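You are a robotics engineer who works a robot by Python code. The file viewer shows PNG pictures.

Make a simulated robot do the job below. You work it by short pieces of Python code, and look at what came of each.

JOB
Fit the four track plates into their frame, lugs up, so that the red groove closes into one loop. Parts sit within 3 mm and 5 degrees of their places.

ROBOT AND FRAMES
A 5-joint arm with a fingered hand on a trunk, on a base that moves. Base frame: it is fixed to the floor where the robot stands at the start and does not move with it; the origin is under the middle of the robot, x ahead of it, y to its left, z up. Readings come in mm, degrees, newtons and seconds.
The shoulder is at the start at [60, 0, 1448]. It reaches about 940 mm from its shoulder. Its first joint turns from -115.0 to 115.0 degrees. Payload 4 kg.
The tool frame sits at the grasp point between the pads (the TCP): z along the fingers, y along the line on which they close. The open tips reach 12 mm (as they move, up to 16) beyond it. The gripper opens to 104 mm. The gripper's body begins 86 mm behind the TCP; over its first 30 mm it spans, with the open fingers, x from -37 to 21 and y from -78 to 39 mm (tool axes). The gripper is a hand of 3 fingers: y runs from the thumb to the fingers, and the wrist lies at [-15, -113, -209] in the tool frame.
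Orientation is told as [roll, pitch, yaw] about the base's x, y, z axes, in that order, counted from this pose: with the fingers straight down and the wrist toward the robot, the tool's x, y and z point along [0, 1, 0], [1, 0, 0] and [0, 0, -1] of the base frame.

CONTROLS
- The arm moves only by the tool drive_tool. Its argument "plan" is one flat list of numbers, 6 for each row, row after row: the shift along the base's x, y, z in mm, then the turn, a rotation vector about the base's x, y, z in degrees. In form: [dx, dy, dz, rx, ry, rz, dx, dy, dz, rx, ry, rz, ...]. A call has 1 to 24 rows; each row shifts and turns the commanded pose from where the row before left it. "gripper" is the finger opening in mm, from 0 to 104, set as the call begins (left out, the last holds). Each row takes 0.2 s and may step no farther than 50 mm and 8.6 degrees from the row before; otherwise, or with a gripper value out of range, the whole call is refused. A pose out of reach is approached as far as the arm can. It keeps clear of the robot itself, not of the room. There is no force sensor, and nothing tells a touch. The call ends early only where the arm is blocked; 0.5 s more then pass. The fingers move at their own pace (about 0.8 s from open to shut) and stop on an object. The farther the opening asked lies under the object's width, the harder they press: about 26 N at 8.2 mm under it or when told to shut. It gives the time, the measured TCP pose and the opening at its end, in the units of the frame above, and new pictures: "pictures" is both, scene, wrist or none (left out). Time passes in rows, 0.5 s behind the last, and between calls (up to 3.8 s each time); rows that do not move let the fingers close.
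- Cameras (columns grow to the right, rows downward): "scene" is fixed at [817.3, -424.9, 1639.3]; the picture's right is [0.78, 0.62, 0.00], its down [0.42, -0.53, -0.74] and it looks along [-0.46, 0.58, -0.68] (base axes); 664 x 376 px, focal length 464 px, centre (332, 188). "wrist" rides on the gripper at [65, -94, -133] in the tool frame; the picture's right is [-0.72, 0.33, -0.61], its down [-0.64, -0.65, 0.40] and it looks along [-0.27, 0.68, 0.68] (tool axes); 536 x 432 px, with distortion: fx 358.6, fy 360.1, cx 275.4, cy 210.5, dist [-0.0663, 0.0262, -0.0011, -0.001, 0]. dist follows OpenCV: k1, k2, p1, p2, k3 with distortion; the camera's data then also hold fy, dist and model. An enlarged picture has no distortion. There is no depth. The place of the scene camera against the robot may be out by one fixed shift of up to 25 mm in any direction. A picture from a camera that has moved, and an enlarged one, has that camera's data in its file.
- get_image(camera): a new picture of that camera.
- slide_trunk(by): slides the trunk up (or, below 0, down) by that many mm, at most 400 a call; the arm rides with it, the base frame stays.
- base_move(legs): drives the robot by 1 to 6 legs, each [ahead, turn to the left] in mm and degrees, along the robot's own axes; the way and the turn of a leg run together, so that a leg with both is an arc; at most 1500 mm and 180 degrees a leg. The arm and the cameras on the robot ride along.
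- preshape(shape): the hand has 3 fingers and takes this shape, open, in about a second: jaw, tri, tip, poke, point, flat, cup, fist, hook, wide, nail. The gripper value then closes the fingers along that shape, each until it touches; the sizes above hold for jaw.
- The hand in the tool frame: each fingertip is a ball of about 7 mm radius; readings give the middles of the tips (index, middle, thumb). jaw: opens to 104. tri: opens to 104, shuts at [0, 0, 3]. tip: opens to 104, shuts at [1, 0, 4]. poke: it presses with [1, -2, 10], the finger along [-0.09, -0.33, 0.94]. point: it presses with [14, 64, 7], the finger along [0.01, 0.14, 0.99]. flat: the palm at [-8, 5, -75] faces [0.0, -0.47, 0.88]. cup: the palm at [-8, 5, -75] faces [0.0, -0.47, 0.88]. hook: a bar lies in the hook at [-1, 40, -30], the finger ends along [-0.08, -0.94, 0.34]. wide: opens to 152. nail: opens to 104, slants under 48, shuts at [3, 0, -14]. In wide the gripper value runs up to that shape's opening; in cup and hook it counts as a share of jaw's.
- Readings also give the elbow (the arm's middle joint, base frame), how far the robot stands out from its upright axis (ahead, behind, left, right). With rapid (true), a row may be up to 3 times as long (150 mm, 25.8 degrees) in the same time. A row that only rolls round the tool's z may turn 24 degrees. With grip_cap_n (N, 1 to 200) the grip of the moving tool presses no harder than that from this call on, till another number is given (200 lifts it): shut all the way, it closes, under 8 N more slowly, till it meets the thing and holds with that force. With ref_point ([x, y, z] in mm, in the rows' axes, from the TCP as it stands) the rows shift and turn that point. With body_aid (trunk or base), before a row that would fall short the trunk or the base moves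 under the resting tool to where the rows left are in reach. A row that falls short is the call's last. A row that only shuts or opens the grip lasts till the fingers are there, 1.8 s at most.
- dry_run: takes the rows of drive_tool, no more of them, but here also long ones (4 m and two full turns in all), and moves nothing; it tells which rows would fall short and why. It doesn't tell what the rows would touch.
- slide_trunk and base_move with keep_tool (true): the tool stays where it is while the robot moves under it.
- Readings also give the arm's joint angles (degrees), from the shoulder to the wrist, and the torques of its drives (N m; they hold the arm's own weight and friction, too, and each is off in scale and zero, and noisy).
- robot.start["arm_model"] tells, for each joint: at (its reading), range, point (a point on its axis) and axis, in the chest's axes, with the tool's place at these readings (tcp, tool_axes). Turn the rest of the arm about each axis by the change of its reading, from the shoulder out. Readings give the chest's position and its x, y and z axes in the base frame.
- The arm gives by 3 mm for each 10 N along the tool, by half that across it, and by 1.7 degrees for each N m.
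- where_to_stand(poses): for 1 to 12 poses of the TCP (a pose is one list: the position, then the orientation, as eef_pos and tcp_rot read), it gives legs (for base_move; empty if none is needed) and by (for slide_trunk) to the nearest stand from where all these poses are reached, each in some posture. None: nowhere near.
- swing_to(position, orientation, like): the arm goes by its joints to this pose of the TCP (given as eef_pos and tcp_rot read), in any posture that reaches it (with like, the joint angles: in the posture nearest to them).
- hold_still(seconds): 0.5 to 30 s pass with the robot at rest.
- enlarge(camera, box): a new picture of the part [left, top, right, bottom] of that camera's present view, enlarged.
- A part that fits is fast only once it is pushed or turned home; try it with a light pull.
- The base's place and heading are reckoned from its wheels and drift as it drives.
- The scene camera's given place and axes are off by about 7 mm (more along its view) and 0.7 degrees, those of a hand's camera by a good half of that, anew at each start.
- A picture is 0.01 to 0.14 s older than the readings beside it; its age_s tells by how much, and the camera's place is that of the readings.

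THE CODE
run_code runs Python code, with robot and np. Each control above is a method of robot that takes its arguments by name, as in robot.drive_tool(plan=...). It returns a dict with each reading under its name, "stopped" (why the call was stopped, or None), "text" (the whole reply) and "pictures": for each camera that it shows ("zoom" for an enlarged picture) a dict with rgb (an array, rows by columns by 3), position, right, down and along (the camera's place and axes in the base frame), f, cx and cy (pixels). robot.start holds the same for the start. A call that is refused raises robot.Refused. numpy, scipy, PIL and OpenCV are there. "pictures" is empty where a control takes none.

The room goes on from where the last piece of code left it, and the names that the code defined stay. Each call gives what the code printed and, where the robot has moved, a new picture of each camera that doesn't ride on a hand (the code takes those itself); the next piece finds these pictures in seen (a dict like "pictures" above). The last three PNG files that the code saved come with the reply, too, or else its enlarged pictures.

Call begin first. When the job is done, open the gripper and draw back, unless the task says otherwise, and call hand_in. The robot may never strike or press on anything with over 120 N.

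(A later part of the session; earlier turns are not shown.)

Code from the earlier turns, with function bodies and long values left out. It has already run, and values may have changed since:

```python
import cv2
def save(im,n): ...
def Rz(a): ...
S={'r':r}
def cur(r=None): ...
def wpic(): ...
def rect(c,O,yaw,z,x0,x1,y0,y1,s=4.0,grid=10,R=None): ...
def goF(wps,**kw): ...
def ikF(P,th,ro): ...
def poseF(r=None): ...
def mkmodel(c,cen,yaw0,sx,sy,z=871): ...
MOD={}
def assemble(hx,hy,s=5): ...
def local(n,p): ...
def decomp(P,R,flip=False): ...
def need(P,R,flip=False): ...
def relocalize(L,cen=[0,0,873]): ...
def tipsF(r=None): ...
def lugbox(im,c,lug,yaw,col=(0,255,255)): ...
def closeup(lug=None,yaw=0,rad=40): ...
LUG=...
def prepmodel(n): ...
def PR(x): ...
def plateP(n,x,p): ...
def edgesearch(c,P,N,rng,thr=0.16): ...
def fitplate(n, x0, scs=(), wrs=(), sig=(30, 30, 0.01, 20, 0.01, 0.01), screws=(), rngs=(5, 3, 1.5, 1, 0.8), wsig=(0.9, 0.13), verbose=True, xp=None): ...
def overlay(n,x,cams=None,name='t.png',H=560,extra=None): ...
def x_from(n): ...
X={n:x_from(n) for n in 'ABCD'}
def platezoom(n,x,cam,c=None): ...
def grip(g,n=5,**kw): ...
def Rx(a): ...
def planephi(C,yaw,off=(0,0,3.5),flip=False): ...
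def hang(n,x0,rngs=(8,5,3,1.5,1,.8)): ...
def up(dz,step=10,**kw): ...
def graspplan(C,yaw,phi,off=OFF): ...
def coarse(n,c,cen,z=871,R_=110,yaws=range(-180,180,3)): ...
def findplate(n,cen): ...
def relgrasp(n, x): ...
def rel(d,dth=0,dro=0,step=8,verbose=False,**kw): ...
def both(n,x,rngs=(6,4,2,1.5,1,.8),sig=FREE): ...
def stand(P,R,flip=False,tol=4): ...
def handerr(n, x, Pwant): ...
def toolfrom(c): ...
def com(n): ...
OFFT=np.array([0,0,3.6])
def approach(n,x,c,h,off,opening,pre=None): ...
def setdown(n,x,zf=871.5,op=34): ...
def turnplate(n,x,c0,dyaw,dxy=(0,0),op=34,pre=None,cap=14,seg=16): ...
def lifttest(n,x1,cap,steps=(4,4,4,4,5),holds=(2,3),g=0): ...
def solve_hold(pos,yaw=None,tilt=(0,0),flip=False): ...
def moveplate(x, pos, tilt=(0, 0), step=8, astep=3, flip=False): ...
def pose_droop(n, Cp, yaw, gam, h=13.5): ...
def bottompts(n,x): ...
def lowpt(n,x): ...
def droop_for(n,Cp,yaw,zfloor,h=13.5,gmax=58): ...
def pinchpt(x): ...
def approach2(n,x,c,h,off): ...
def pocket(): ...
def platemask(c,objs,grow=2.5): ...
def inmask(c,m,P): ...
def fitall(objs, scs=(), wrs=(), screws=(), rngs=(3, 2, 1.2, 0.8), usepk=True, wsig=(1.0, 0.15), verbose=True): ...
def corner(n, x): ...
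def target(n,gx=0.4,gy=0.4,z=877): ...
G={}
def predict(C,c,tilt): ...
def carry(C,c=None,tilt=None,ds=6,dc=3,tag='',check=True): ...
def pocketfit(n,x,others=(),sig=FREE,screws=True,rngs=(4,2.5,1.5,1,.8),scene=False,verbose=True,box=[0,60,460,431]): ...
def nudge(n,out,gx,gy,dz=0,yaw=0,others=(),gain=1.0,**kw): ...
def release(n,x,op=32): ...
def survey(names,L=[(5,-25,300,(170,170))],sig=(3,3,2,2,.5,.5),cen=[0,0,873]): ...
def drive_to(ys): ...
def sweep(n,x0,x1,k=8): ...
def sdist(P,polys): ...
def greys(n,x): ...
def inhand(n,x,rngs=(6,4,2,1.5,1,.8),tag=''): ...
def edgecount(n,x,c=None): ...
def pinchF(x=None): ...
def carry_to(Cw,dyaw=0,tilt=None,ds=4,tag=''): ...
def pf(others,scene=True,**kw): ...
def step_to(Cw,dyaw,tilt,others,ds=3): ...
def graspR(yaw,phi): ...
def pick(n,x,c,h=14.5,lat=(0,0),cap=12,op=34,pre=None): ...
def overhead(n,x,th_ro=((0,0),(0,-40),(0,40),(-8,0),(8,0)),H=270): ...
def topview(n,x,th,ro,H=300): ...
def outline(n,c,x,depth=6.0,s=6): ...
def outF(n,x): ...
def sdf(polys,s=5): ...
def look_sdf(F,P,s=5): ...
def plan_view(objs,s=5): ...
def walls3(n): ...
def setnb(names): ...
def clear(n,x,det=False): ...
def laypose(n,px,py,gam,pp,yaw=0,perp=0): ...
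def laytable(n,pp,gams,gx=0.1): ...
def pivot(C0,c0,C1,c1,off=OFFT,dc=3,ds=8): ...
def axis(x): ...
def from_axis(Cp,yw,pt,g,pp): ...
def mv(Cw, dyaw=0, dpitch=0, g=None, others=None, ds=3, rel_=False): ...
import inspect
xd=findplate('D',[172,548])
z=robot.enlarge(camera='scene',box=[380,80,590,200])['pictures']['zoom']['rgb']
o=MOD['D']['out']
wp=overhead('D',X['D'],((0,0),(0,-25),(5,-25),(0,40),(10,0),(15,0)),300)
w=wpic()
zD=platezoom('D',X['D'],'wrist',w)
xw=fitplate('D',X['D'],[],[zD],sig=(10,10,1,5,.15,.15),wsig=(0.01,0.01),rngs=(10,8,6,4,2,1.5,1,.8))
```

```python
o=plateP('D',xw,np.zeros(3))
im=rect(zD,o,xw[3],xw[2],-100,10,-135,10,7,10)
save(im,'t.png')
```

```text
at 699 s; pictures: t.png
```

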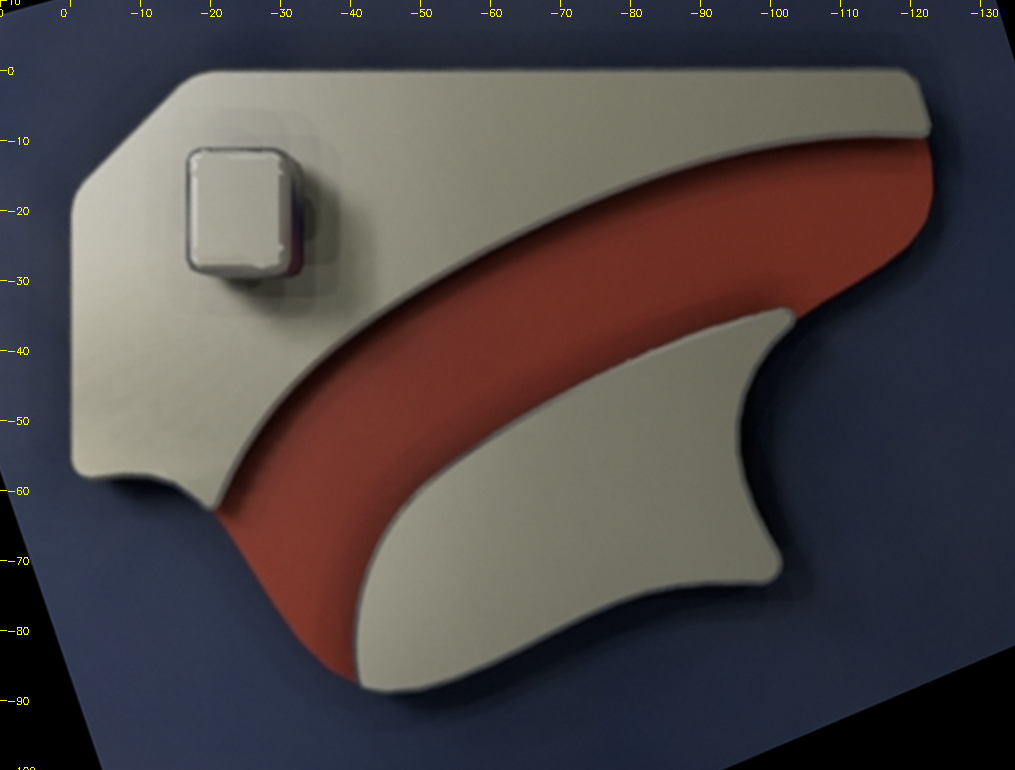

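```python
import copy
MODD_old=copy.deepcopy(MOD['D']);LUGD_old=LUG['D'].copy()
cen=plateP('D',xw,np.c_[MOD['D']['out'],np.zeros(len(MOD['D']['out']))]).mean(0)
Mn,on,yn=mkmodel(zD,cen,xw[3],1,1,z=xw[2])
print('old corner',plateP('D',xw,np.zeros(3)).round(2),xw[3].round(2),[p.shape for p in Mn['cs']])
print(np.vstack(Mn['cs']).min(0),np.vstack(MODD_old['cs']).min(0))
MOD['D']=Mn;prepmodel('D')
xw2=np.r_[on+Rz(yn)@(LUG['D']*[1,1,0]),yn,0,0]
MOD['D']['out']=outline('D',zD,xw2);walls3('D');setnb('ABC')
# lug top
o=plateP('D',xw2,np.zeros(3))
iml=rect(zD,o,xw2[3],xw2[2]+20,-40,0,-50,-5,12,5)
for xx in (LUG['D'][0]-8.5,LUG['D'][0]+8.5): cv2.line(iml,(0,int((0-xx)*12)),(600,int((0-xx)*12)),(0,255,0),1)
for yy in (LUG['D'][1]-6.8,LUG['D'][1]+6.8): cv2.line(iml,(int((-5-yy)*12),0),(int((-5-yy)*12),600),(0,255,0),1)
pv=plan_view([('A',X['A']),('B',X['B']),('C',X['C']),('D',target('D',0.1,0.1))])
print(clear('D',target('D',0.1,0.1,877.9),True),com('D'))
save(np.hstack([cv2.copyMakeBorder(iml,0,pv.shape[0]-iml.shape[0],0,0,cv2.BORDER_CONSTANT),pv]),'t.png')
```

```text
yaw 170.25 edge disagreement 0.16 corner [142.6 522.4] 97 35
old corner [142.44 522.53 870.59] 170.02 [(318, 2), (195, 2)]
[ -89.04321619 -123.18573361] [ -89.2897999  -123.94767087]
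(array([-0.1,  0. , -0. ]), array([ -8.,  73., 870.])) (array([-13.93133796, -27.00315863]), np.float64(214.44817500000002))
at 699 s; pictures: t.png
```

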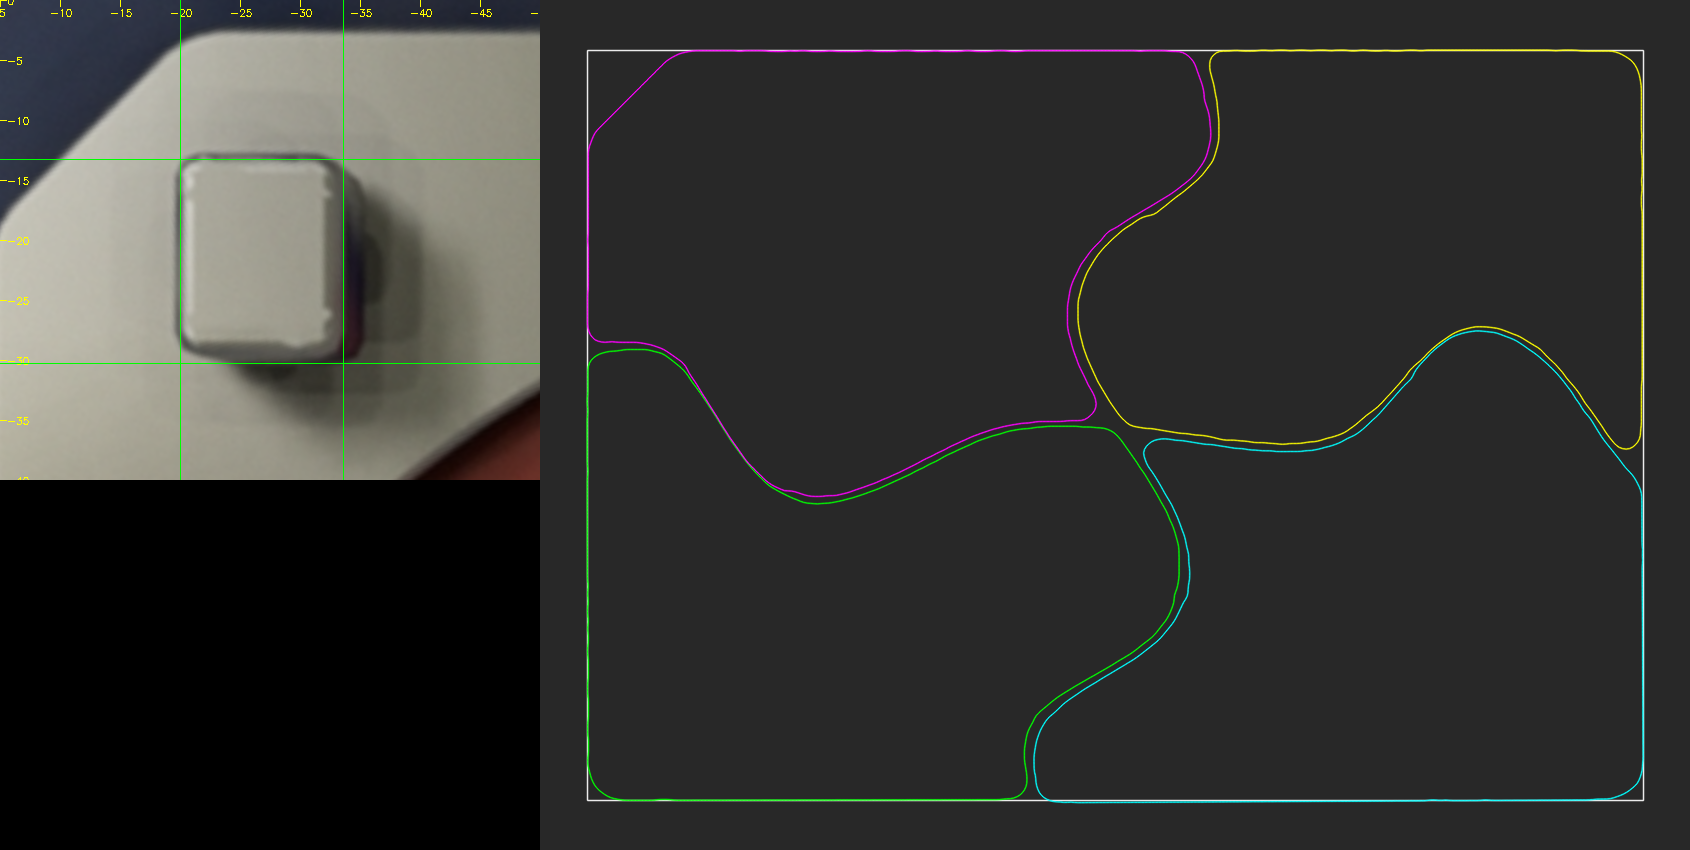

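```python
LUG['D']=np.array([-21.25,-26.4,20.])
X['D']=np.r_[(on+Rz(yn)@(LUG['D']*[1,1,0]))[:2],871.0,yn,0,0];print(X['D'].round(2))
sweep('D',X['D'],np.array([175,290,871,133,0,0]),6)
G['scene']=False;G['pitch']=0;G.pop('pitch_next',None)
x=pick('D',X['D'],X['D'][3]-180,h=14,lat=(0,-0.5),cap=12,op=34,pre=[(np.array([165,540,1010.]),35,20)])
overlay('D',x,H=430)
```

```text
[167.96 544.83 871.   170.25   0.     0.  ]
[168. 545. 170.] [146. 513.] [239. 643.]
[169. 494. 163.] [147. 459.] [241. 590.]
[171. 443. 155.] [149. 405.] [249. 537.]
[172. 392. 148.] [150. 351.] [255. 482.]
[174. 341. 140.] [152. 298.] [261. 426.]
[175. 290. 133.] [153. 246.] [264. 369.]
grasp phi 15.4 q [78. 69.  0. 78.  0. -7. 25.]
D pose [167.84 544.84 871.37 170.07  -0.03  -0.09] sd [0.15 0.11 0.3  0.09 0.14 0.12] inl [(453, 470, 0.06)] of 513 cam [-0.  0.  0. -0. -0.  0.]
hand error [ 1.03 -0.82 -1.52] plate yaw diff -0.18
D pose [167.44 544.82 872.86 170.21  -0.03  -0.06] sd [0.19 0.13 0.32 0.12 0.14 0.13] inl [(388, 395, 0.06)] of 513 cam [-0.  0.  0. -0. -0.  0.]
hand error [0.22 0.1  0.31] plate yaw diff -0.04
shut t 706.1 relyaw -178.91 tilt(close,perp) [-0.3 -0.4] w 12.1 n [418]    pinch [ 0.2 -0.4 14.6]
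at 706 s; pictures: scene, t.png
```

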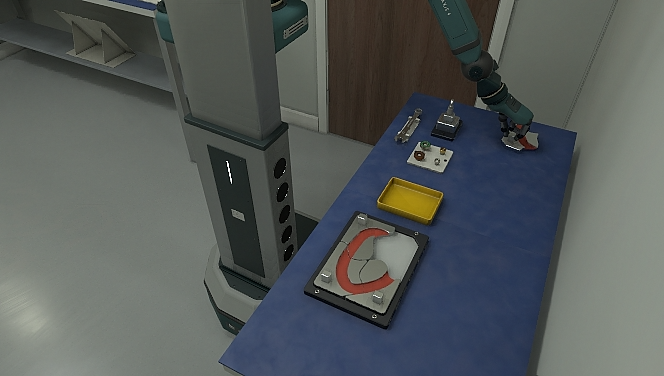

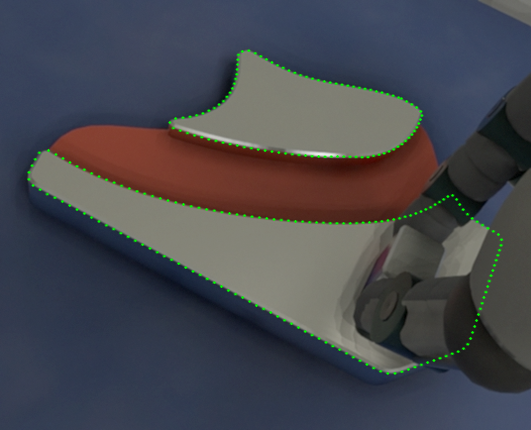

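```python
C0=G['C'].copy();c0=G['c']
for yy,cc in ((500,-14),(440,-22),(380,-30),(320,-38),(280,-45),(260,-50)):
    P,th,ro,phi=planephi([172,yy,C0[2]+2],cc,OFFT);print(yy,cc,round(phi,1),round(th,1),round(ro,1),ikF(P,th,ro)[1].round(),ikF(P,th,ro)[2])
x=carry(C0+[0,0,2],c0,ds=2)
x=carry([169,520,C0[2]+2],-11,ds=5)
x=carry([170,470,C0[2]+2],-17,ds=6)
overlay('D',x,H=430)
```

```text
500 -14 15.7 39.8 25.1 [82. 69.  0. 79.  0. -8. 25.] True
440 -22 18.3 40.7 28.8 [ 88.  68.   0.  82.   0. -10.  29.] True
380 -30 20.9 41.8 32.5 [ 93.  68.   0.  83.   0. -13.  32.] True
320 -38 23.8 43.1 36.3 [ 98.  69.   0.  83.   0. -14.  36.] True
280 -45 27.8 45.1 41.3 [101.  69.   0.  83.   0. -17.  41.] True
260 -50 31.9 47.3 46.0 [103.  70.   0.  83.   0. -21.  46.] True
 t 706.7 relyaw -179.56 tilt(close,perp) [-1.1  0.1] w 12.5 n [418]     pinch [-0.1 -0.3 14.5] x [167.3 544.9 873.1 170.8  -1.1   0.3] low [170.1 642.2 859.3]
 t 708.2 relyaw -178.91 tilt(close,perp) [-1.1 -0.1] w 12.5 n [418]     pinch [-0.1 -0.2 14.7] x [167.8 519.4 873.3 170.   -1.1   0.1] low [172.1 616.6 859.5]
 t 710.8 relyaw -179.75 tilt(close,perp) [-0.9 -0. ] w 11.5 n [417]     pinch [-0.2  0.2 14.8] x [169.7 469.  872.2 163.4  -0.9   0.2] low [185.1 565.2 858.7]
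at 711 s; pictures: scene, t.png
```

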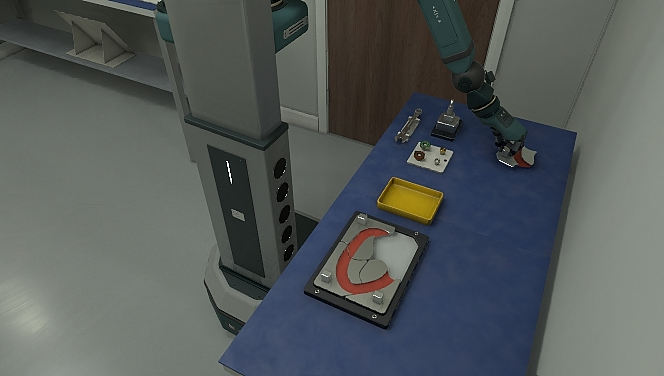

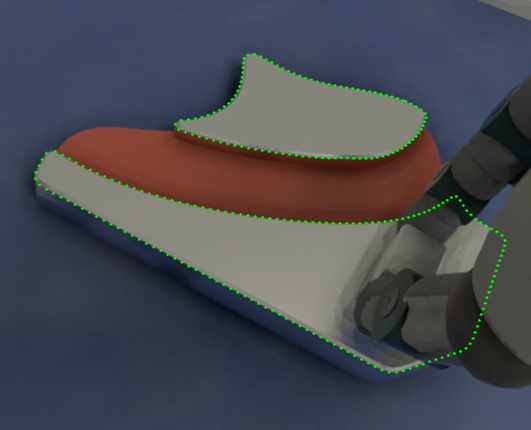

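```python
for yy,cc in ((420,-24),(370,-32),(320,-40),(280,-47),(255,-53)):
    x=carry([172,yy,C0[2]+2],cc,ds=6)
overlay('D',x,H=430)
```

```text
t 713.1 relyaw -179.62 tilt(close,perp) [-1.3  0.1] w 11.5 n [417]     pinch [-0.2  0.3 14.9] x [171.6 420.6 873.7 156.4  -1.2   0.6] low [198.4 514.1 859.6]
 t 715.3 relyaw -178.89 tilt(close,perp) [-1.2  0.5] w 11.5 n [422]     pinch [ 0.5  0.1 15.2] x [172.  370.  873.6 149.3  -0.8   1.1] low [253.5 408.5 859.6]
 t 717.5 relyaw -178.51 tilt(close,perp) [-0.9  1. ] w 11.5 n [420]     pinch [ 0.6  0.1 15.2] x [173.6 320.3 874.  141.5  -0.1   1.4] low [260.  346.4 860. ]
 t 719.5 relyaw -179.5 tilt(close,perp) [-0.6  1.5] w 11.6 n [415]     pinch [ 0.7  0.2 14.9] x [173.8 280.2 874.3 133.5   0.7   1.4] low [262.3 292.2 860.3]
 t 720.9 relyaw -178.61 tilt(close,perp) [-0.8  1.4] w 11.6 n [412]     pinch [ 0.6 -0.  14.7] x [173.6 252.9 874.8 128.5   0.6   1.4] low [263.4 257.9 860.7]
at 721 s; pictures: scene, t.png
```

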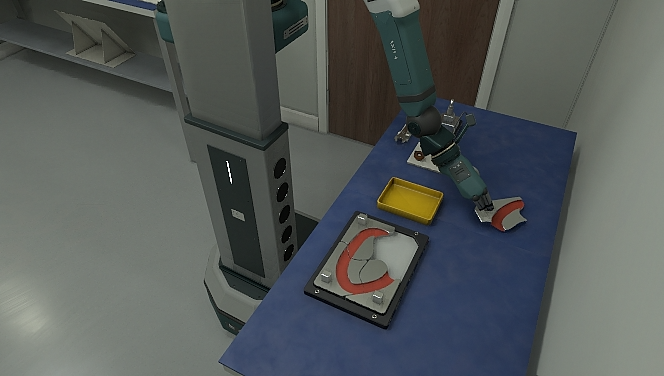

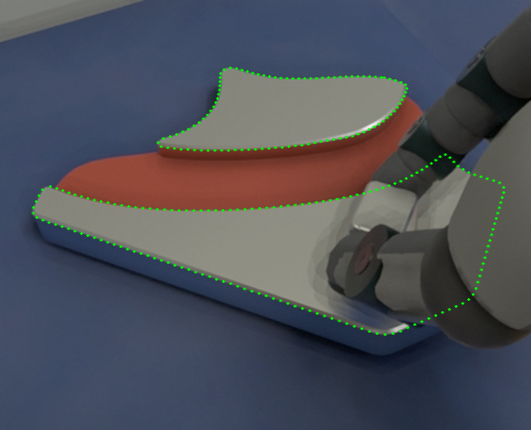

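```python
x=carry(G['C']+[0,0,-2.3],ds=2)
x=release('D',G['x']);print()
X['D']=np.r_[x[:2],871.5,x[3],0,0];print(X['D'].round(2))
rel([-10,0,70],step=25);print(poseF()[0].round(1))
drive_to(190)
xs=findplate('D',plateP('D',X['D'],np.c_[MOD['D']['out'],np.zeros(len(MOD['D']['out']))]).mean(0)[:2]);print(xs.round(2))
for yy,cc in ((253,38.5),(240,10),(230,-15),(220,-35),(200,-40)):
    P,th,ro,phi=planephi([174,yy,886],cc,OFFT);print(yy,cc,round(phi,1),round(th,1),round(ro,1),ikF(P,th,ro)[1].round(),ikF(P,th,ro)[2])
```

```text
t 722.1 relyaw -178.66 tilt(close,perp) [-0.2 -0.3] w 11.9 n [412]     pinch [ 0.7 -0.3 14.7] x [173.9 254.  872.1 128.5  -0.3  -0. ] low [234.6 328.2 859.8]
released t 724.5 relyaw -178.51 tilt(close,perp) [-0.  -0.1] w 30.1 n [392] 
[172.45 254.98 871.5  128.71   0.     0.  ]
[ 160.8  254.1 1023.5]
base [array([-511.5,  133.4, 1279.6]), np.float64(88.3), array([-509.7,  193.3, 1279.6])]
coarse [176.01133732 257.89493061 871.         129.           0.           0.        ]
D pose [175.77 258.49 871.   128.6    0.     0.  ] sd [0.04 0.1  0.01 0.08 0.01 0.01] inl [(442, 492, 0.07)] of 513 cam [0. 0. 0. 0. 0. 0.]
[175.77 258.49 871.   128.6    0.     0.  ]
253 38.5 -28.5 45.4 -42.1 [ 82.  69.   0.  80.   0. -15. -42.] True
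240 10 -5.2 37.3 -8.6 [85. 70.  0. 74.  0. -1. -9.] True
230 -15 12.3 38.7 19.9 [87. 69.  0. 77.  0. -5. 20.] True
220 -35 30.7 46.6 44.6 [ 89.  70.   0.  84.   0. -20.  45.] True
200 -40 35.1 49.2 49.4 [ 91.  70.   0.  86.   0. -25.  49.] True
at 729 s; pictures: scene, 1619_zoom.png, 1624_zoom.png, 1625_zoom.png
```

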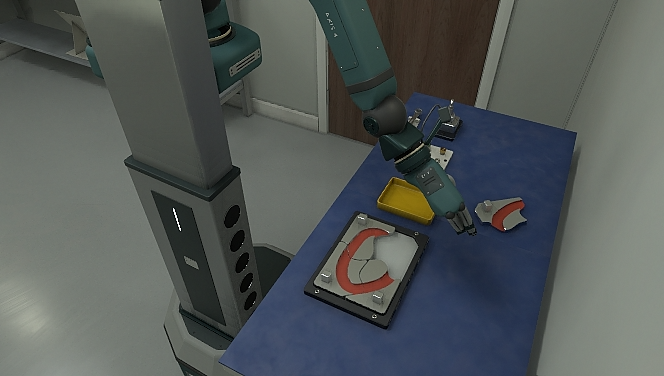

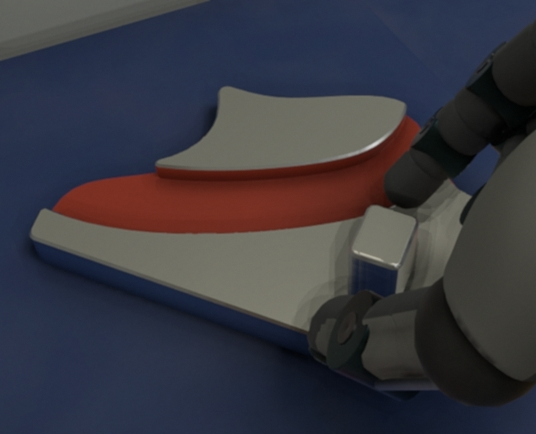

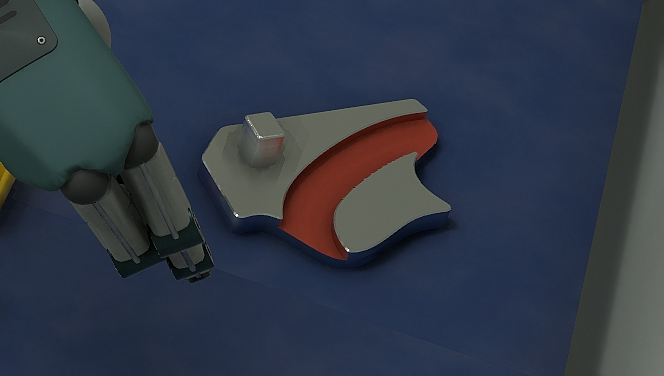

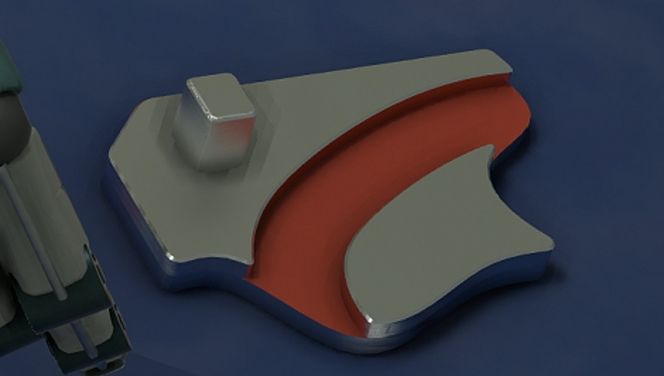

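```python
x=pick('D',X['D'],X['D'][3]-90,h=14,lat=(-0.3,0),cap=12,op=32,pre=[(np.array([160,200,1015.]),42,0)])
overlay('D',x,H=430)
```

```text
grasp phi -28.6 q [ 82.  69.   0.  81.   0. -15. -42.]
D pose [171.35 259.3  872.68 128.54  -0.17   0.03] sd [0.33 0.15 0.32 0.14 0.1  0.12] inl [(423, 429, 0.09)] of 513 cam [-0.  0.  0.  0.  0.  0.]
hand error [ 0.05 -6.48 -0.81] plate yaw diff -0.18
D pose [172.59 259.99 872.92 128.35  -0.08   0.05] sd [0.45 0.2  0.36 0.17 0.12 0.12] inl [(305, 318, 0.09)] of 513 cam [-0.  0.  0.  0.  0.  0.]
hand error [-0.    0.21  0.13] plate yaw diff -0.36
shut t 737.7 relyaw 89.68 tilt(close,perp) [-0.3  0.1] w 6.7 n [314]    pinch [-0.4 -1.5 14.4]
at 738 s; pictures: scene, t.png
```

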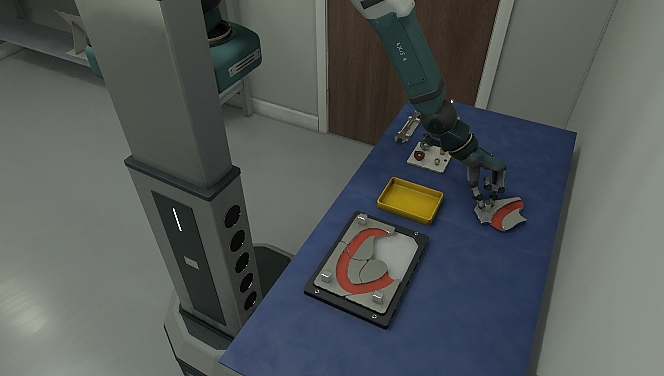

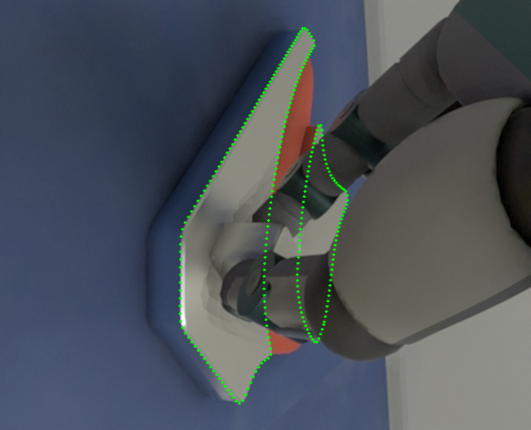

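```python
G['C']=pinchF();C0=G['C'].copy();c0=G['c'];print(C0.round(1),c0)
x=carry(C0+[0,0,1.8],c0,ds=2)
for yy,cc in ((258,26),(254,12),(250,-3),(246,-18),(242,-34)):
    x=carry([174,yy,C0[2]+1.8],cc,ds=6,dc=2.5)
overlay('D',x,H=430)
```

```text
[173.  259.8 887. ] 38.71310004886243
 t 738.2 relyaw 90.08 tilt(close,perp) [-0.   0.7] w 6.6 n [316]     pinch [-0.6 -1.6 14.4] x [169.6 257.6 872.8 129.2  -0.5   0.5] low [236.4 328.5 859.6]
 t 740.3 relyaw 98.13 tilt(close,perp) [0.9 0.7] w 6.0 n [311]     pinch [-0.2 -1.4 14. ] x [170.7 255.7 873.4 124.8   0.4   1. ] low [260.7 255.  859.8]
 t 741.8 relyaw 94.93 tilt(close,perp) [4.3 3.3] w 6.1 n [267]     pinch [-3.6 -4.3  8.6] x [166.9 256.2 879.4 107.7   3.5   4.2] low [251.7 229.8 859.7]
Traceback (most recent call last):
  File "code106", line 4, in <module>
    x=carry([174,yy,C0[2]+1.8],cc,ds=6,dc=2.5)
  File "code63", line 22, in carry
    if check and (np.linalg.norm(pp-G['pp0'])>3.5 or ec<80): overlay(G['n'],x);raise Exception('pinch slipped or plate lost')
                                                                               ^^^^^^^^^^^^^^^^^^^^^^^^^^^^^^^^^^^^^^^^^^^^^^
Exception: pinch slipped or plate lost
at 742 s; pictures: scene, t.png
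```

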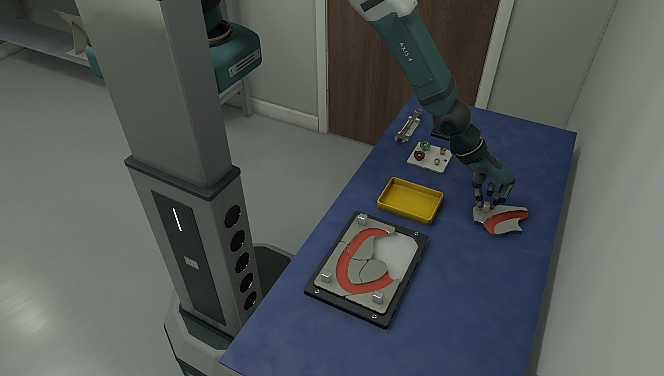

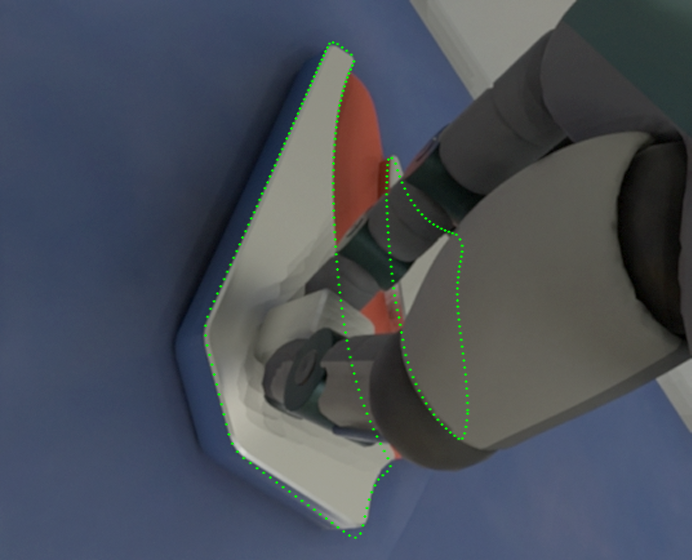

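```python
G['scene']=True
best=[]
for yw in (106,110,114):
    x0=np.r_[G['C'][:2],873.2,yw,0.5,1.0]
    zw=platezoom('D',x0,'wrist')
    xx=fitplate('D',x0,[],[zw],sig=(5,5,2,8,1,1),wsig=(0.01,0.01),rngs=(6,4,2,1.5,1,.8));best.append((edgecount('D',xx),xx,S['fitcams']))
ec,xx,S['fitcams']=max(best,key=lambda b:b[0]);print(ec,xx.round(1),S['r']['grip_width'])
G['scene']=False
xx=inhand('D',xx,rngs=(2,1.5,1,.8));print(pinchpt(xx),xx.round(1))
overlay('D',xx,H=430)
```

```text
D pose [171.18 253.87 873.58 109.09   0.58   0.74] sd [0.34 0.25 0.54 0.18 0.25 0.29] inl [(287, 297, 0.08)] of 513 cam [-0. -0.  0. -0. -0. -0.]
D pose [171.14 253.91 873.61 109.08   0.64   0.78] sd [0.36 0.26 0.56 0.18 0.25 0.3 ] inl [(282, 293, 0.08)] of 513 cam [-0. -0.  0.  0. -0. -0.]
D pose [171.13 253.91 873.64 109.08   0.59   0.77] sd [0.38 0.26 0.58 0.18 0.25 0.31] inl [(283, 297, 0.08)] of 513 cam [-0. -0.  0.  0. -0. -0.]
293 [171.2 253.9 873.6 109.1   0.6   0.7] 6.1
 t 741.8 relyaw 96.32 tilt(close,perp) [0.7 0.6] w 6.1 n [301] [-0.6 -1.2 14. ] [171.2 253.9 873.6 109.1   0.6   0.8]
at 742 s; pictures: t.png
```

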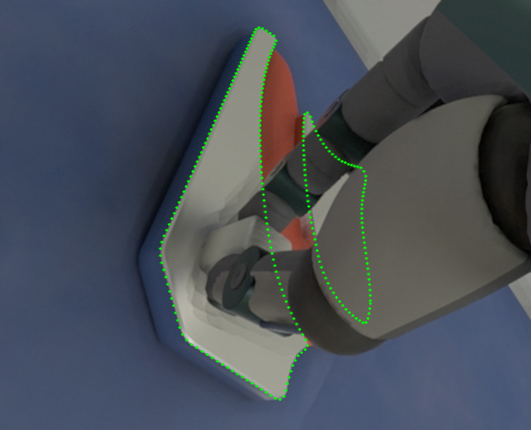

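```python
def drag(C,c,ds=6,dc=2.5):
    n=G['n'];C=np.array(C,float);d=C-G['C'];dcc=c-G['c'];x0=G['x'].copy()
    pivot(G['C'],G['c'],C,c,ds=ds,dc=dc);G['C']=C;G['c']=c
    if S['r']['stopped']: raise Exception('stopped')
    x0[:3]+=d;x0[3]+=dcc;x0[4:6]=(Rz(dcc)@np.r_[x0[4:6],0])[:2];zw=platezoom(n,x0,'wrist');best=[]
    for dy in (0,4,-4):
        xx=fitplate(n,x0+[0,0,0,dy,0,0],[],[zw],sig=(4,4,1.5,8,.8,.8),wsig=(0.01,0.01),rngs=(6,4,2,1.5,1,.8),verbose=False);best.append((edgecount(n,xx),xx,S['fitcams']))
    ec,x,S['fitcams']=max(best,key=lambda b:b[0]);Pt,Rt=toolfrom(zw);S['hold']=(Rt.T@(x[:3]-Pt),Rt.T@PR(x));pp=pinchpt(x)
    print('t',S['r']['t'],'c',round(c,1),'x',x.round(1),'pp',pp,'w',S['r']['grip_width'],'n',ec)
    if np.linalg.norm(pp-G['pp0'])>3.5 or ec<80: overlay(n,x);raise Exception('pinch slipped or plate lost')
    G.update(x=x,pp=pp,rel=x[3]-c);return x
G.update(x=xx,pp=pinchpt(xx),rel=xx[3]-G['c'])
for yy,cc in ((250,-3),(246,-15),(242,-27),(238,-38)):
    x=drag([174,yy,C0[2]+1.8],cc)
overlay('D',x,H=430)
```

```text
t 743.4 c -3 x [170.1 250.5 873.   94.7   0.9   1. ] pp [-0.7 -1.1 13.5] w 6.1 n 274
t 744.7 c -15 x [171.3 246.6 875.1  83.5   1.2   0.6] pp [-0.6 -0.9 13.6] w 6.1 n 261
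t 746.1 c -27 x [171.2 243.  874.6  71.9   1.7   0.3] pp [-0.6 -1.  13.2] w 6.1 n 251
t 747.5 c -38 x [170.9 238.4 875.3  62.4   1.8  -0.3] pp [-0.3 -0.6 14.1] w 5.8 n 252
at 747 s; pictures: scene, t.png
```

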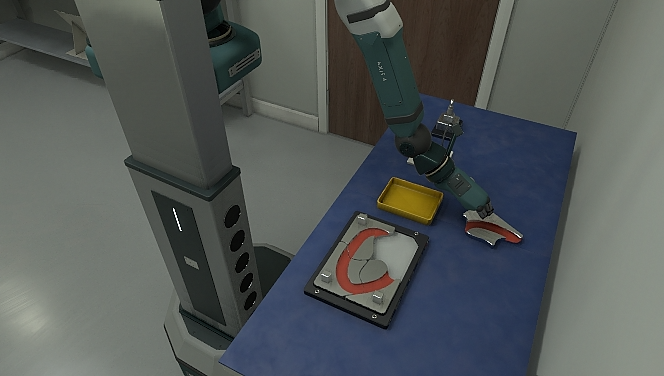

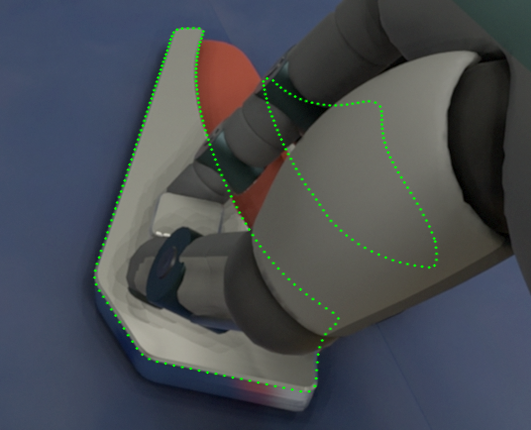

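```python
for yy,cc in ((205,-40),(170,-43)):
    x=drag([175,yy,C0[2]+1.8],cc)
x=drag(G['C']+[0,0,-2.6],G['c'],ds=2)
x=release('D',G['x'],op=32);print()
X['D']=np.r_[x[:2],871.5,x[3],0,0];print(X['D'].round(2))
rel([-10,0,70],step=25);print(poseF()[0].round(1))
drive_to(-90)
xs=findplate('D',plateP('D',X['D'],np.c_[MOD['D']['out'],np.zeros(len(MOD['D']['out']))]).mean(0)[:2]);print(xs.round(2))
w=relocalize([(5,-25,320,(170,170))])
for yy,cc in ((xs[1],xs[3]),(150,40),(130,20),(110,0),(90,-5)):
    P,th,ro,phi=planephi([174,yy,886],cc,OFFT);print(yy,cc,round(phi,1),round(th,1),round(ro,1),ikF(P,th,ro)[1].round(),ikF(P,th,ro)[2])
```

```text
t 749.2 c -40 x [171.1 205.1 873.3  59.1   1.8   0.1] pp [-0.1 -0.9 13.8] w 5.7 n 230
t 750.9 c -43 x [172.6 171.4 874.2  56.1   1.9   0.2] pp [-0.1 -0.9 13.9] w 5.7 n 245
t 752.1 c -43 x [170.5 170.  872.5  56.6   1.4   0.6] pp [ 0.5 -0.8 13.7] w 6.7 n 244
released t 754.5 relyaw 98.99 tilt(close,perp) [-0.6 -0.3] w 31.7 n [218] 
[171.77 169.78 871.5   56.39   0.     0.  ]
[ 161.6  168.1 1024.3]
base [array([-520. , -148.4, 1279. ]), np.float64(88.5), array([-518.5,  -88.5, 1279. ])]
coarse [173.36289981 169.64611631 871.          57.           0.           0.        ]
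D pose [173.44 169.97 871.    56.55   0.    -0.  ] sd [0.1  0.05 0.01 0.08 0.01 0.01] inl [(489, 494, 0.07)] of 513 cam [0. 0. 0. 0. 0. 0.]
[173.44 169.97 871.    56.55   0.    -0.  ]
odo corr [ 3.64 -2.05 -0.31] sd [0.99 1.06 0.12] chi2 0.2 n [3]
odo corr [ 0. -0. -0.] sd [0.99 1.05 0.12] chi2 0.2 n [3]
base [array([-517.6, -145.7, 1280.3]), np.float64(88.2), array([-515.7,  -85.7, 1280.3])]
169.96630807046927 56.54647247601572 -31.8 47.2 -45.8 [ 67.  75.   0.  67.   0.  -9. -46.] True
150 40 -16.7 40.1 -26.5 [ 69.  75.   0.  62.   0.   3. -27.] True
130 20 -2.7 37.1 -4.5 [72. 75.  0. 61.  0.  7. -5.] True
110 0 10.7 38.3 17.4 [74. 74.  0. 66.  0.  2. 17.] True
90 -5 13.4 39.0 21.5 [76. 73.  0. 69.  0. -1. 22.] True
at 765 s; pictures: scene, 1690_zoom.png, 1691_zoom.png, 1692_zoom.png
```

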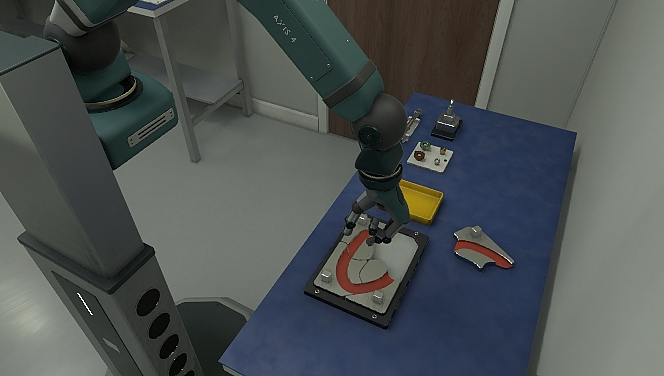

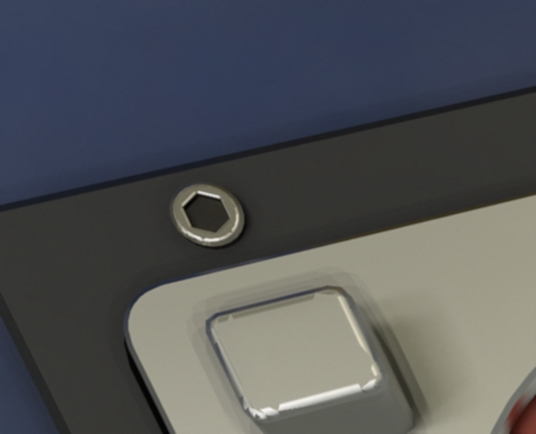

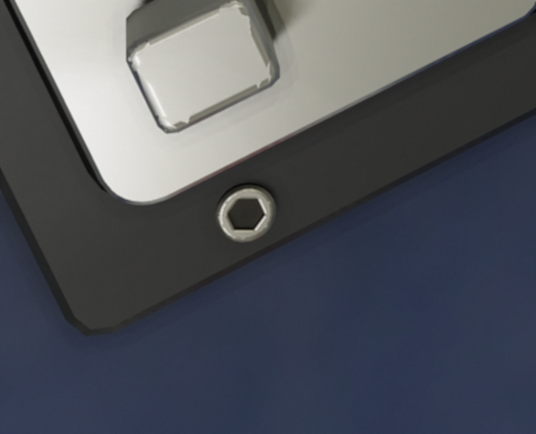

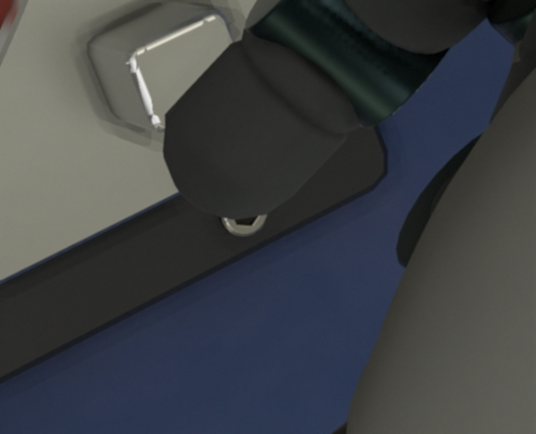

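```python
X['D']=np.r_[xs[:2],871.5,xs[3],0,0]
sweep('D',X['D'],np.array([172,95,871,0,0,0]),5)
x=pick('D',X['D'],X['D'][3],h=14,lat=(0,-0.4),cap=12,op=34,pre=[(np.array([110,60,1015.]),35,-35)])
overlay('D',x,H=430)
```

```text
[173. 170.  57.] [132.  86.] [263. 192.]
[173. 151.  42.] [129.  62.] [251. 173.]
[173. 132.  28.] [120.  43.] [235. 157.]
[172. 114.  14.] [111.  19.] [215. 140.]
[172.  95.   0.] [104.  -3.] [193. 122.]
grasp phi -31.8 q [ 67.  75.   0.  67.   0.  -9. -46.]
D pose [174.22 171.21 870.9   56.38  -0.02  -0.18] sd [0.25 0.07 0.18 0.12 0.1  0.1 ] inl [(351, 385, 0.13)] of 513 cam [ 0.  0. -0.  0. -0.  0.]
hand error [-0.62 -4.35  0.51] plate yaw diff -0.17
D pose [172.89 170.88 871.79  56.2   -0.02  -0.08] sd [0.32 0.07 0.2  0.13 0.1  0.1 ] inl [(262, 277, 0.09)] of 513 cam [-0.  0.  0.  0. -0.  0.]
hand error [-0.05  0.59 -0.19] plate yaw diff -0.35
shut t 772.7 relyaw -0.79 tilt(close,perp) [-0.1 -0. ] w 11.5 n [327]    pinch [ 0.4 -0.1 13.8]
at 773 s; pictures: scene, t.png
```

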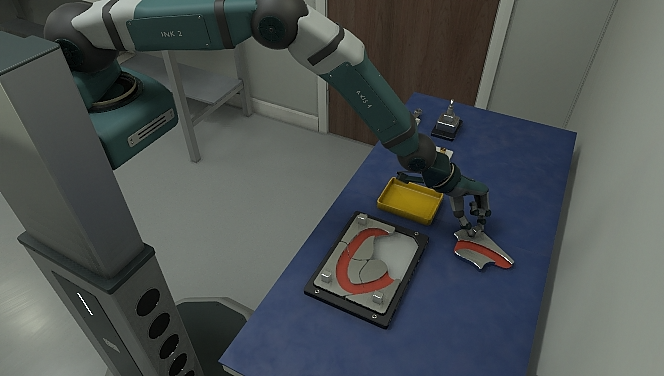

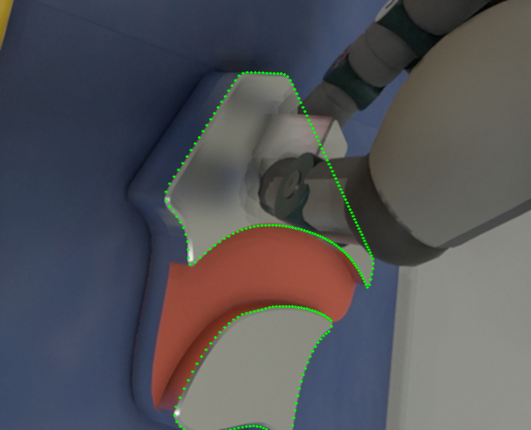

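```python
G['C']=pinchF();C0=G['C'].copy();c0=G['c'];print(C0.round(1),c0)
x=drag(C0+[0,0,1.8],c0,ds=2)
for yy,cc in ((165,46),(157,34),(148,22),(139,10),(130,0)):
    x=drag([174,yy,C0[2]+1.8],cc)
overlay('D',x,H=430)
```

```text
[175.  171.3 885.4] 56.54647247601572
t 773.2 c 56.5 x [174.9 170.5 872.6  55.9   0.8   0.5] pp [ 0.4 -0.1 13.8] w 11.5 n 340
t 774.6 c 46 x [174.1 163.9 874.5  48.6   1.4   0.5] pp [ 0.4  0.  13.6] w 11.6 n 299
t 776.1 c 34 x [172.8 158.  873.1  40.1   1.    0.2] pp [ 0.4 -1.1 13.5] w 11.5 n 297
t 777.6 c 22 x [171.9 149.1 873.4  31.    1.3   0. ] pp [ 0.2 -1.1 13.4] w 11.7 n 306
t 779.1 c 10 x [173.6 140.6 873.9  15.2   1.9  -0.5] pp [ 0.3 -1.9 13.1] w 11.8 n 315
t 780.3 c 0 x [172.1 132.2 874.4   5.5   1.8  -0.9] pp [ 0.2 -1.8 13. ] w 11.8 n 316
at 780 s; pictures: scene, t.png
```

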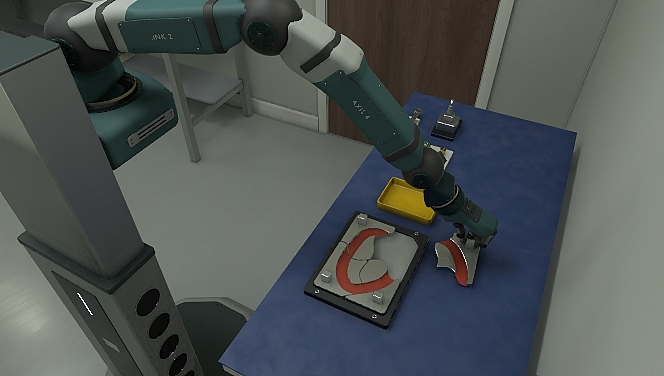

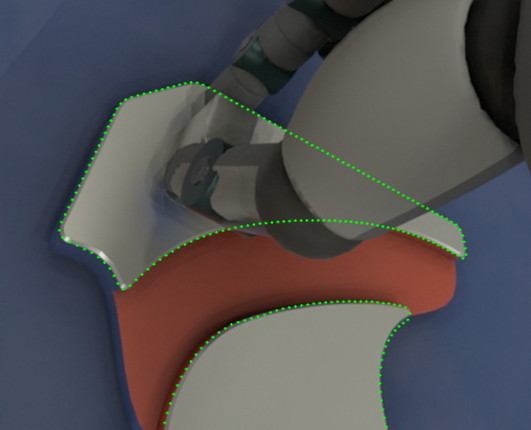

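```python
x=drag([174,128,C0[2]+1.8],-5.5)
x=drag(G['C']+[0,0,-2.8],G['c'],ds=2)
x=release('D',G['x'],op=34);print()
X['D']=np.r_[x[:2],871.5,x[3],0,0];print(X['D'].round(2))
rel([-10,0,70],step=25);print(poseF()[0].round(1))
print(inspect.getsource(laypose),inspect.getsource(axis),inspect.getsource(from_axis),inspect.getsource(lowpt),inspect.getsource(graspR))
setnb('ABC');LT=laytable('D',np.array([0,-1.0,14.]),[0,2,4,6,8,10,13,16,20,25,30])
```

```text
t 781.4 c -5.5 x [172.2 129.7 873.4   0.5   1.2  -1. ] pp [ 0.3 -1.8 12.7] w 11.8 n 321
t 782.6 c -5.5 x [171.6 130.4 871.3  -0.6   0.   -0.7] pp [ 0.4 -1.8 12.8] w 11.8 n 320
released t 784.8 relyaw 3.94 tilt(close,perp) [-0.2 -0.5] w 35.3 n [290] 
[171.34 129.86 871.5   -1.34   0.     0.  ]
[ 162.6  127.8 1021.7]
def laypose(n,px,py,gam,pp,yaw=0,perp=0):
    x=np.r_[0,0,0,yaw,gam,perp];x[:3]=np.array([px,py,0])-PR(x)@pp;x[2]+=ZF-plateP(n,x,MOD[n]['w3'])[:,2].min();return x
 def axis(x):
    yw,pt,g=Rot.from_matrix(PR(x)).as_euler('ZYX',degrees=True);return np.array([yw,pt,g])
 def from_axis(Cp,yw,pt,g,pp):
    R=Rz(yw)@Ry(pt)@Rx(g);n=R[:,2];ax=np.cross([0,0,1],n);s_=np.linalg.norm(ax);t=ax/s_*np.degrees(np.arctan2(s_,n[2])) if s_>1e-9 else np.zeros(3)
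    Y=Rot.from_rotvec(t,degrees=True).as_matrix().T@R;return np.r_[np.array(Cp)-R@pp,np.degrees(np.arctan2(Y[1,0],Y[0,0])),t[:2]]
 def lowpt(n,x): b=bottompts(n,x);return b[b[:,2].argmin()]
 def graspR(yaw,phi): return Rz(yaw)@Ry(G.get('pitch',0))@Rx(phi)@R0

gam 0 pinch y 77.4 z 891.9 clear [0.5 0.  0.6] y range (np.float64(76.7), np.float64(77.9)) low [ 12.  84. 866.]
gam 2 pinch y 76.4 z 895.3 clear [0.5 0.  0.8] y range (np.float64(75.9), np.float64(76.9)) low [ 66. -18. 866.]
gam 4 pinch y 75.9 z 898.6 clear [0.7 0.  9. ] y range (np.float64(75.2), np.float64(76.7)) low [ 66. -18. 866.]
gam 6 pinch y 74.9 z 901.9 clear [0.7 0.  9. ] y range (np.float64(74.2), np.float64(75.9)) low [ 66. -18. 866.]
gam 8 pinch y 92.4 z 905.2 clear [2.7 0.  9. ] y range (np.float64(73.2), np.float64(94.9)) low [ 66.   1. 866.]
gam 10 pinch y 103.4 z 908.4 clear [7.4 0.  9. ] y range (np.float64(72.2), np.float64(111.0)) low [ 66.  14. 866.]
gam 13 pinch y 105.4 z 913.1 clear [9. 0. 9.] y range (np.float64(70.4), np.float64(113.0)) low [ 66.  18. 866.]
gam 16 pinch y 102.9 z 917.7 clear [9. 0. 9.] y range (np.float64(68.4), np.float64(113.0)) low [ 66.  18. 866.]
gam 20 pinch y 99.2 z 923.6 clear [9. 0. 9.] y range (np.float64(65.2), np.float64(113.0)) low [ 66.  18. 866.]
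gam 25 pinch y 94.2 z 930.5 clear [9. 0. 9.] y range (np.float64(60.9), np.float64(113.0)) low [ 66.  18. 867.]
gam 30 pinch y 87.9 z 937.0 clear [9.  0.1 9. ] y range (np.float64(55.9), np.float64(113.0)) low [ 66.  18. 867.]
at 788 s; pictures: scene, 1725_zoom.png, 1728_zoom.png, 1732_zoom.png
```

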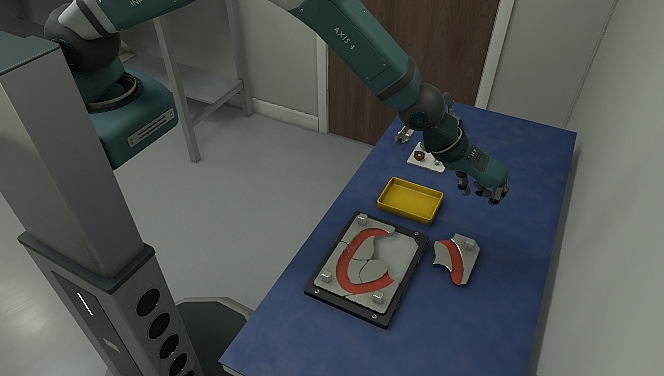

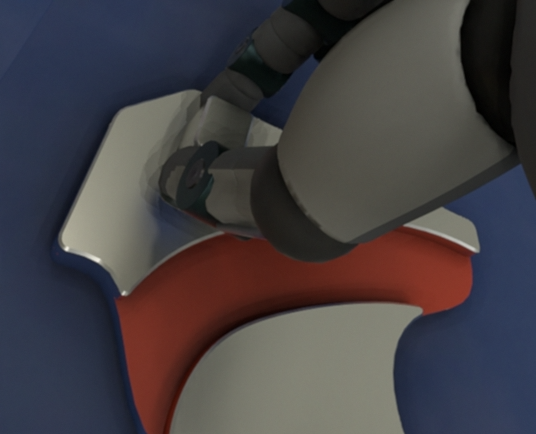

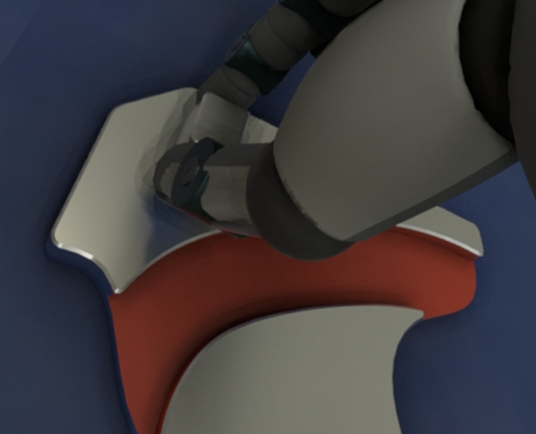

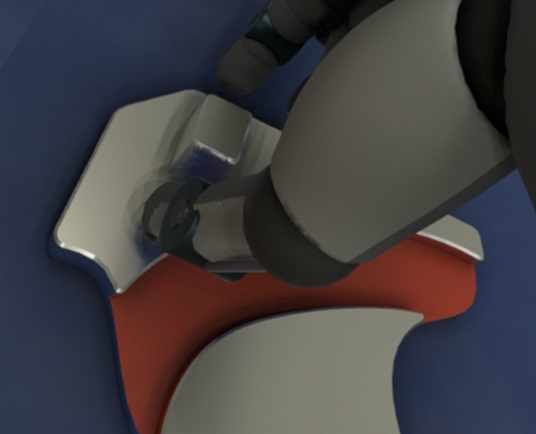

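```python
xs=findplate('D',plateP('D',X['D'],np.c_[MOD['D']['out'],np.zeros(len(MOD['D']['out']))]).mean(0)[:2])
X['D']=np.r_[xs[:2],871.5,xs[3],0,0]
G['scene']=False;G['pitch']=0;G.pop('pitch_next',None)
x=pick('D',X['D'],X['D'][3],h=14,lat=(0,-0.8),cap=12,op=34)
G['scene']=True;G['C']=pinchF();C0=G['C'].copy()
x=mv([0,0,6],g=3.5,rel_=True,ds=3)
x=mv([0,-1,10],g=9.5,rel_=True,ds=3)
overlay('D',x,H=430)
```

```text
coarse [170.63514568 129.13823053 871.           0.           0.           0.        ]
D pose [171.16 128.63 871.    -1.     0.     0.  ] sd [0.09 0.1  0.01 0.08 0.01 0.01] inl [(439, 510, 0.16)] of 513 cam [0. 0. 0. 0. 0. 0.]
grasp phi 12.6 q [73. 74.  0. 66.  0.  1. 20.]
D pose [171.27 129.64 872.75  -1.36  -0.02  -0.12] sd [0.14 0.09 0.3  0.1  0.12 0.14] inl [(294, 318, 0.15)] of 513 cam [-0.  0.  0. -0. -0.  0.]
hand error [-1.92 -1.58 -1.91] plate yaw diff -0.37
D pose [172.26 129.66 871.6   -1.22  -0.08  -0.09] sd [0.14 0.09 0.26 0.1  0.12 0.14] inl [(276, 302, 0.13)] of 513 cam [ 0.  0. -0. -0. -0.  0.]
hand error [1.16 0.3  1.31] plate yaw diff -0.23
D pose [171.31 129.83 870.81  -1.33  -0.07  -0.08] sd [0.15 0.09 0.26 0.1  0.12 0.13] inl [(268, 300, 0.13)] of 513 cam [ 0. -0. -0. -0. -0.  0.]
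hand error [-0.67 -0.69 -0.2 ] plate yaw diff -0.34
shut t 793.2 relyaw -0.48 tilt(close,perp) [-0.1 -0.6] w 13.9 n [340]    pinch [-0.3 -1.5 13.8]
 t 794.1 relyaw 0.19 tilt(close,perp) [ 3.7 -1.6] w 13.8 n [452, 341] 
  yaw,pitch,droop [-0.51 -1.65  3.67] pinch [170.8 127.2 892.6] pp [-0.5 -1.3 14.2] low [120.9  55.8 860.4] clear (array([   9. , -118.4,  -51.3]), array([193., 135., 879.]))
 t 795.2 relyaw 0.38 tilt(close,perp) [ 9.5 -2.6] w 13.6 n [447, 329] 
  yaw,pitch,droop [-0.38 -2.65  9.45] pinch [170.4 126.  901.8] pp [-0.5 -1.2 14.1] low [185.   35.9 861.1] clear (array([   9. , -118.5,  -16.3]), array([193., 135., 889.]))
at 795 s; pictures: scene, t.png
```

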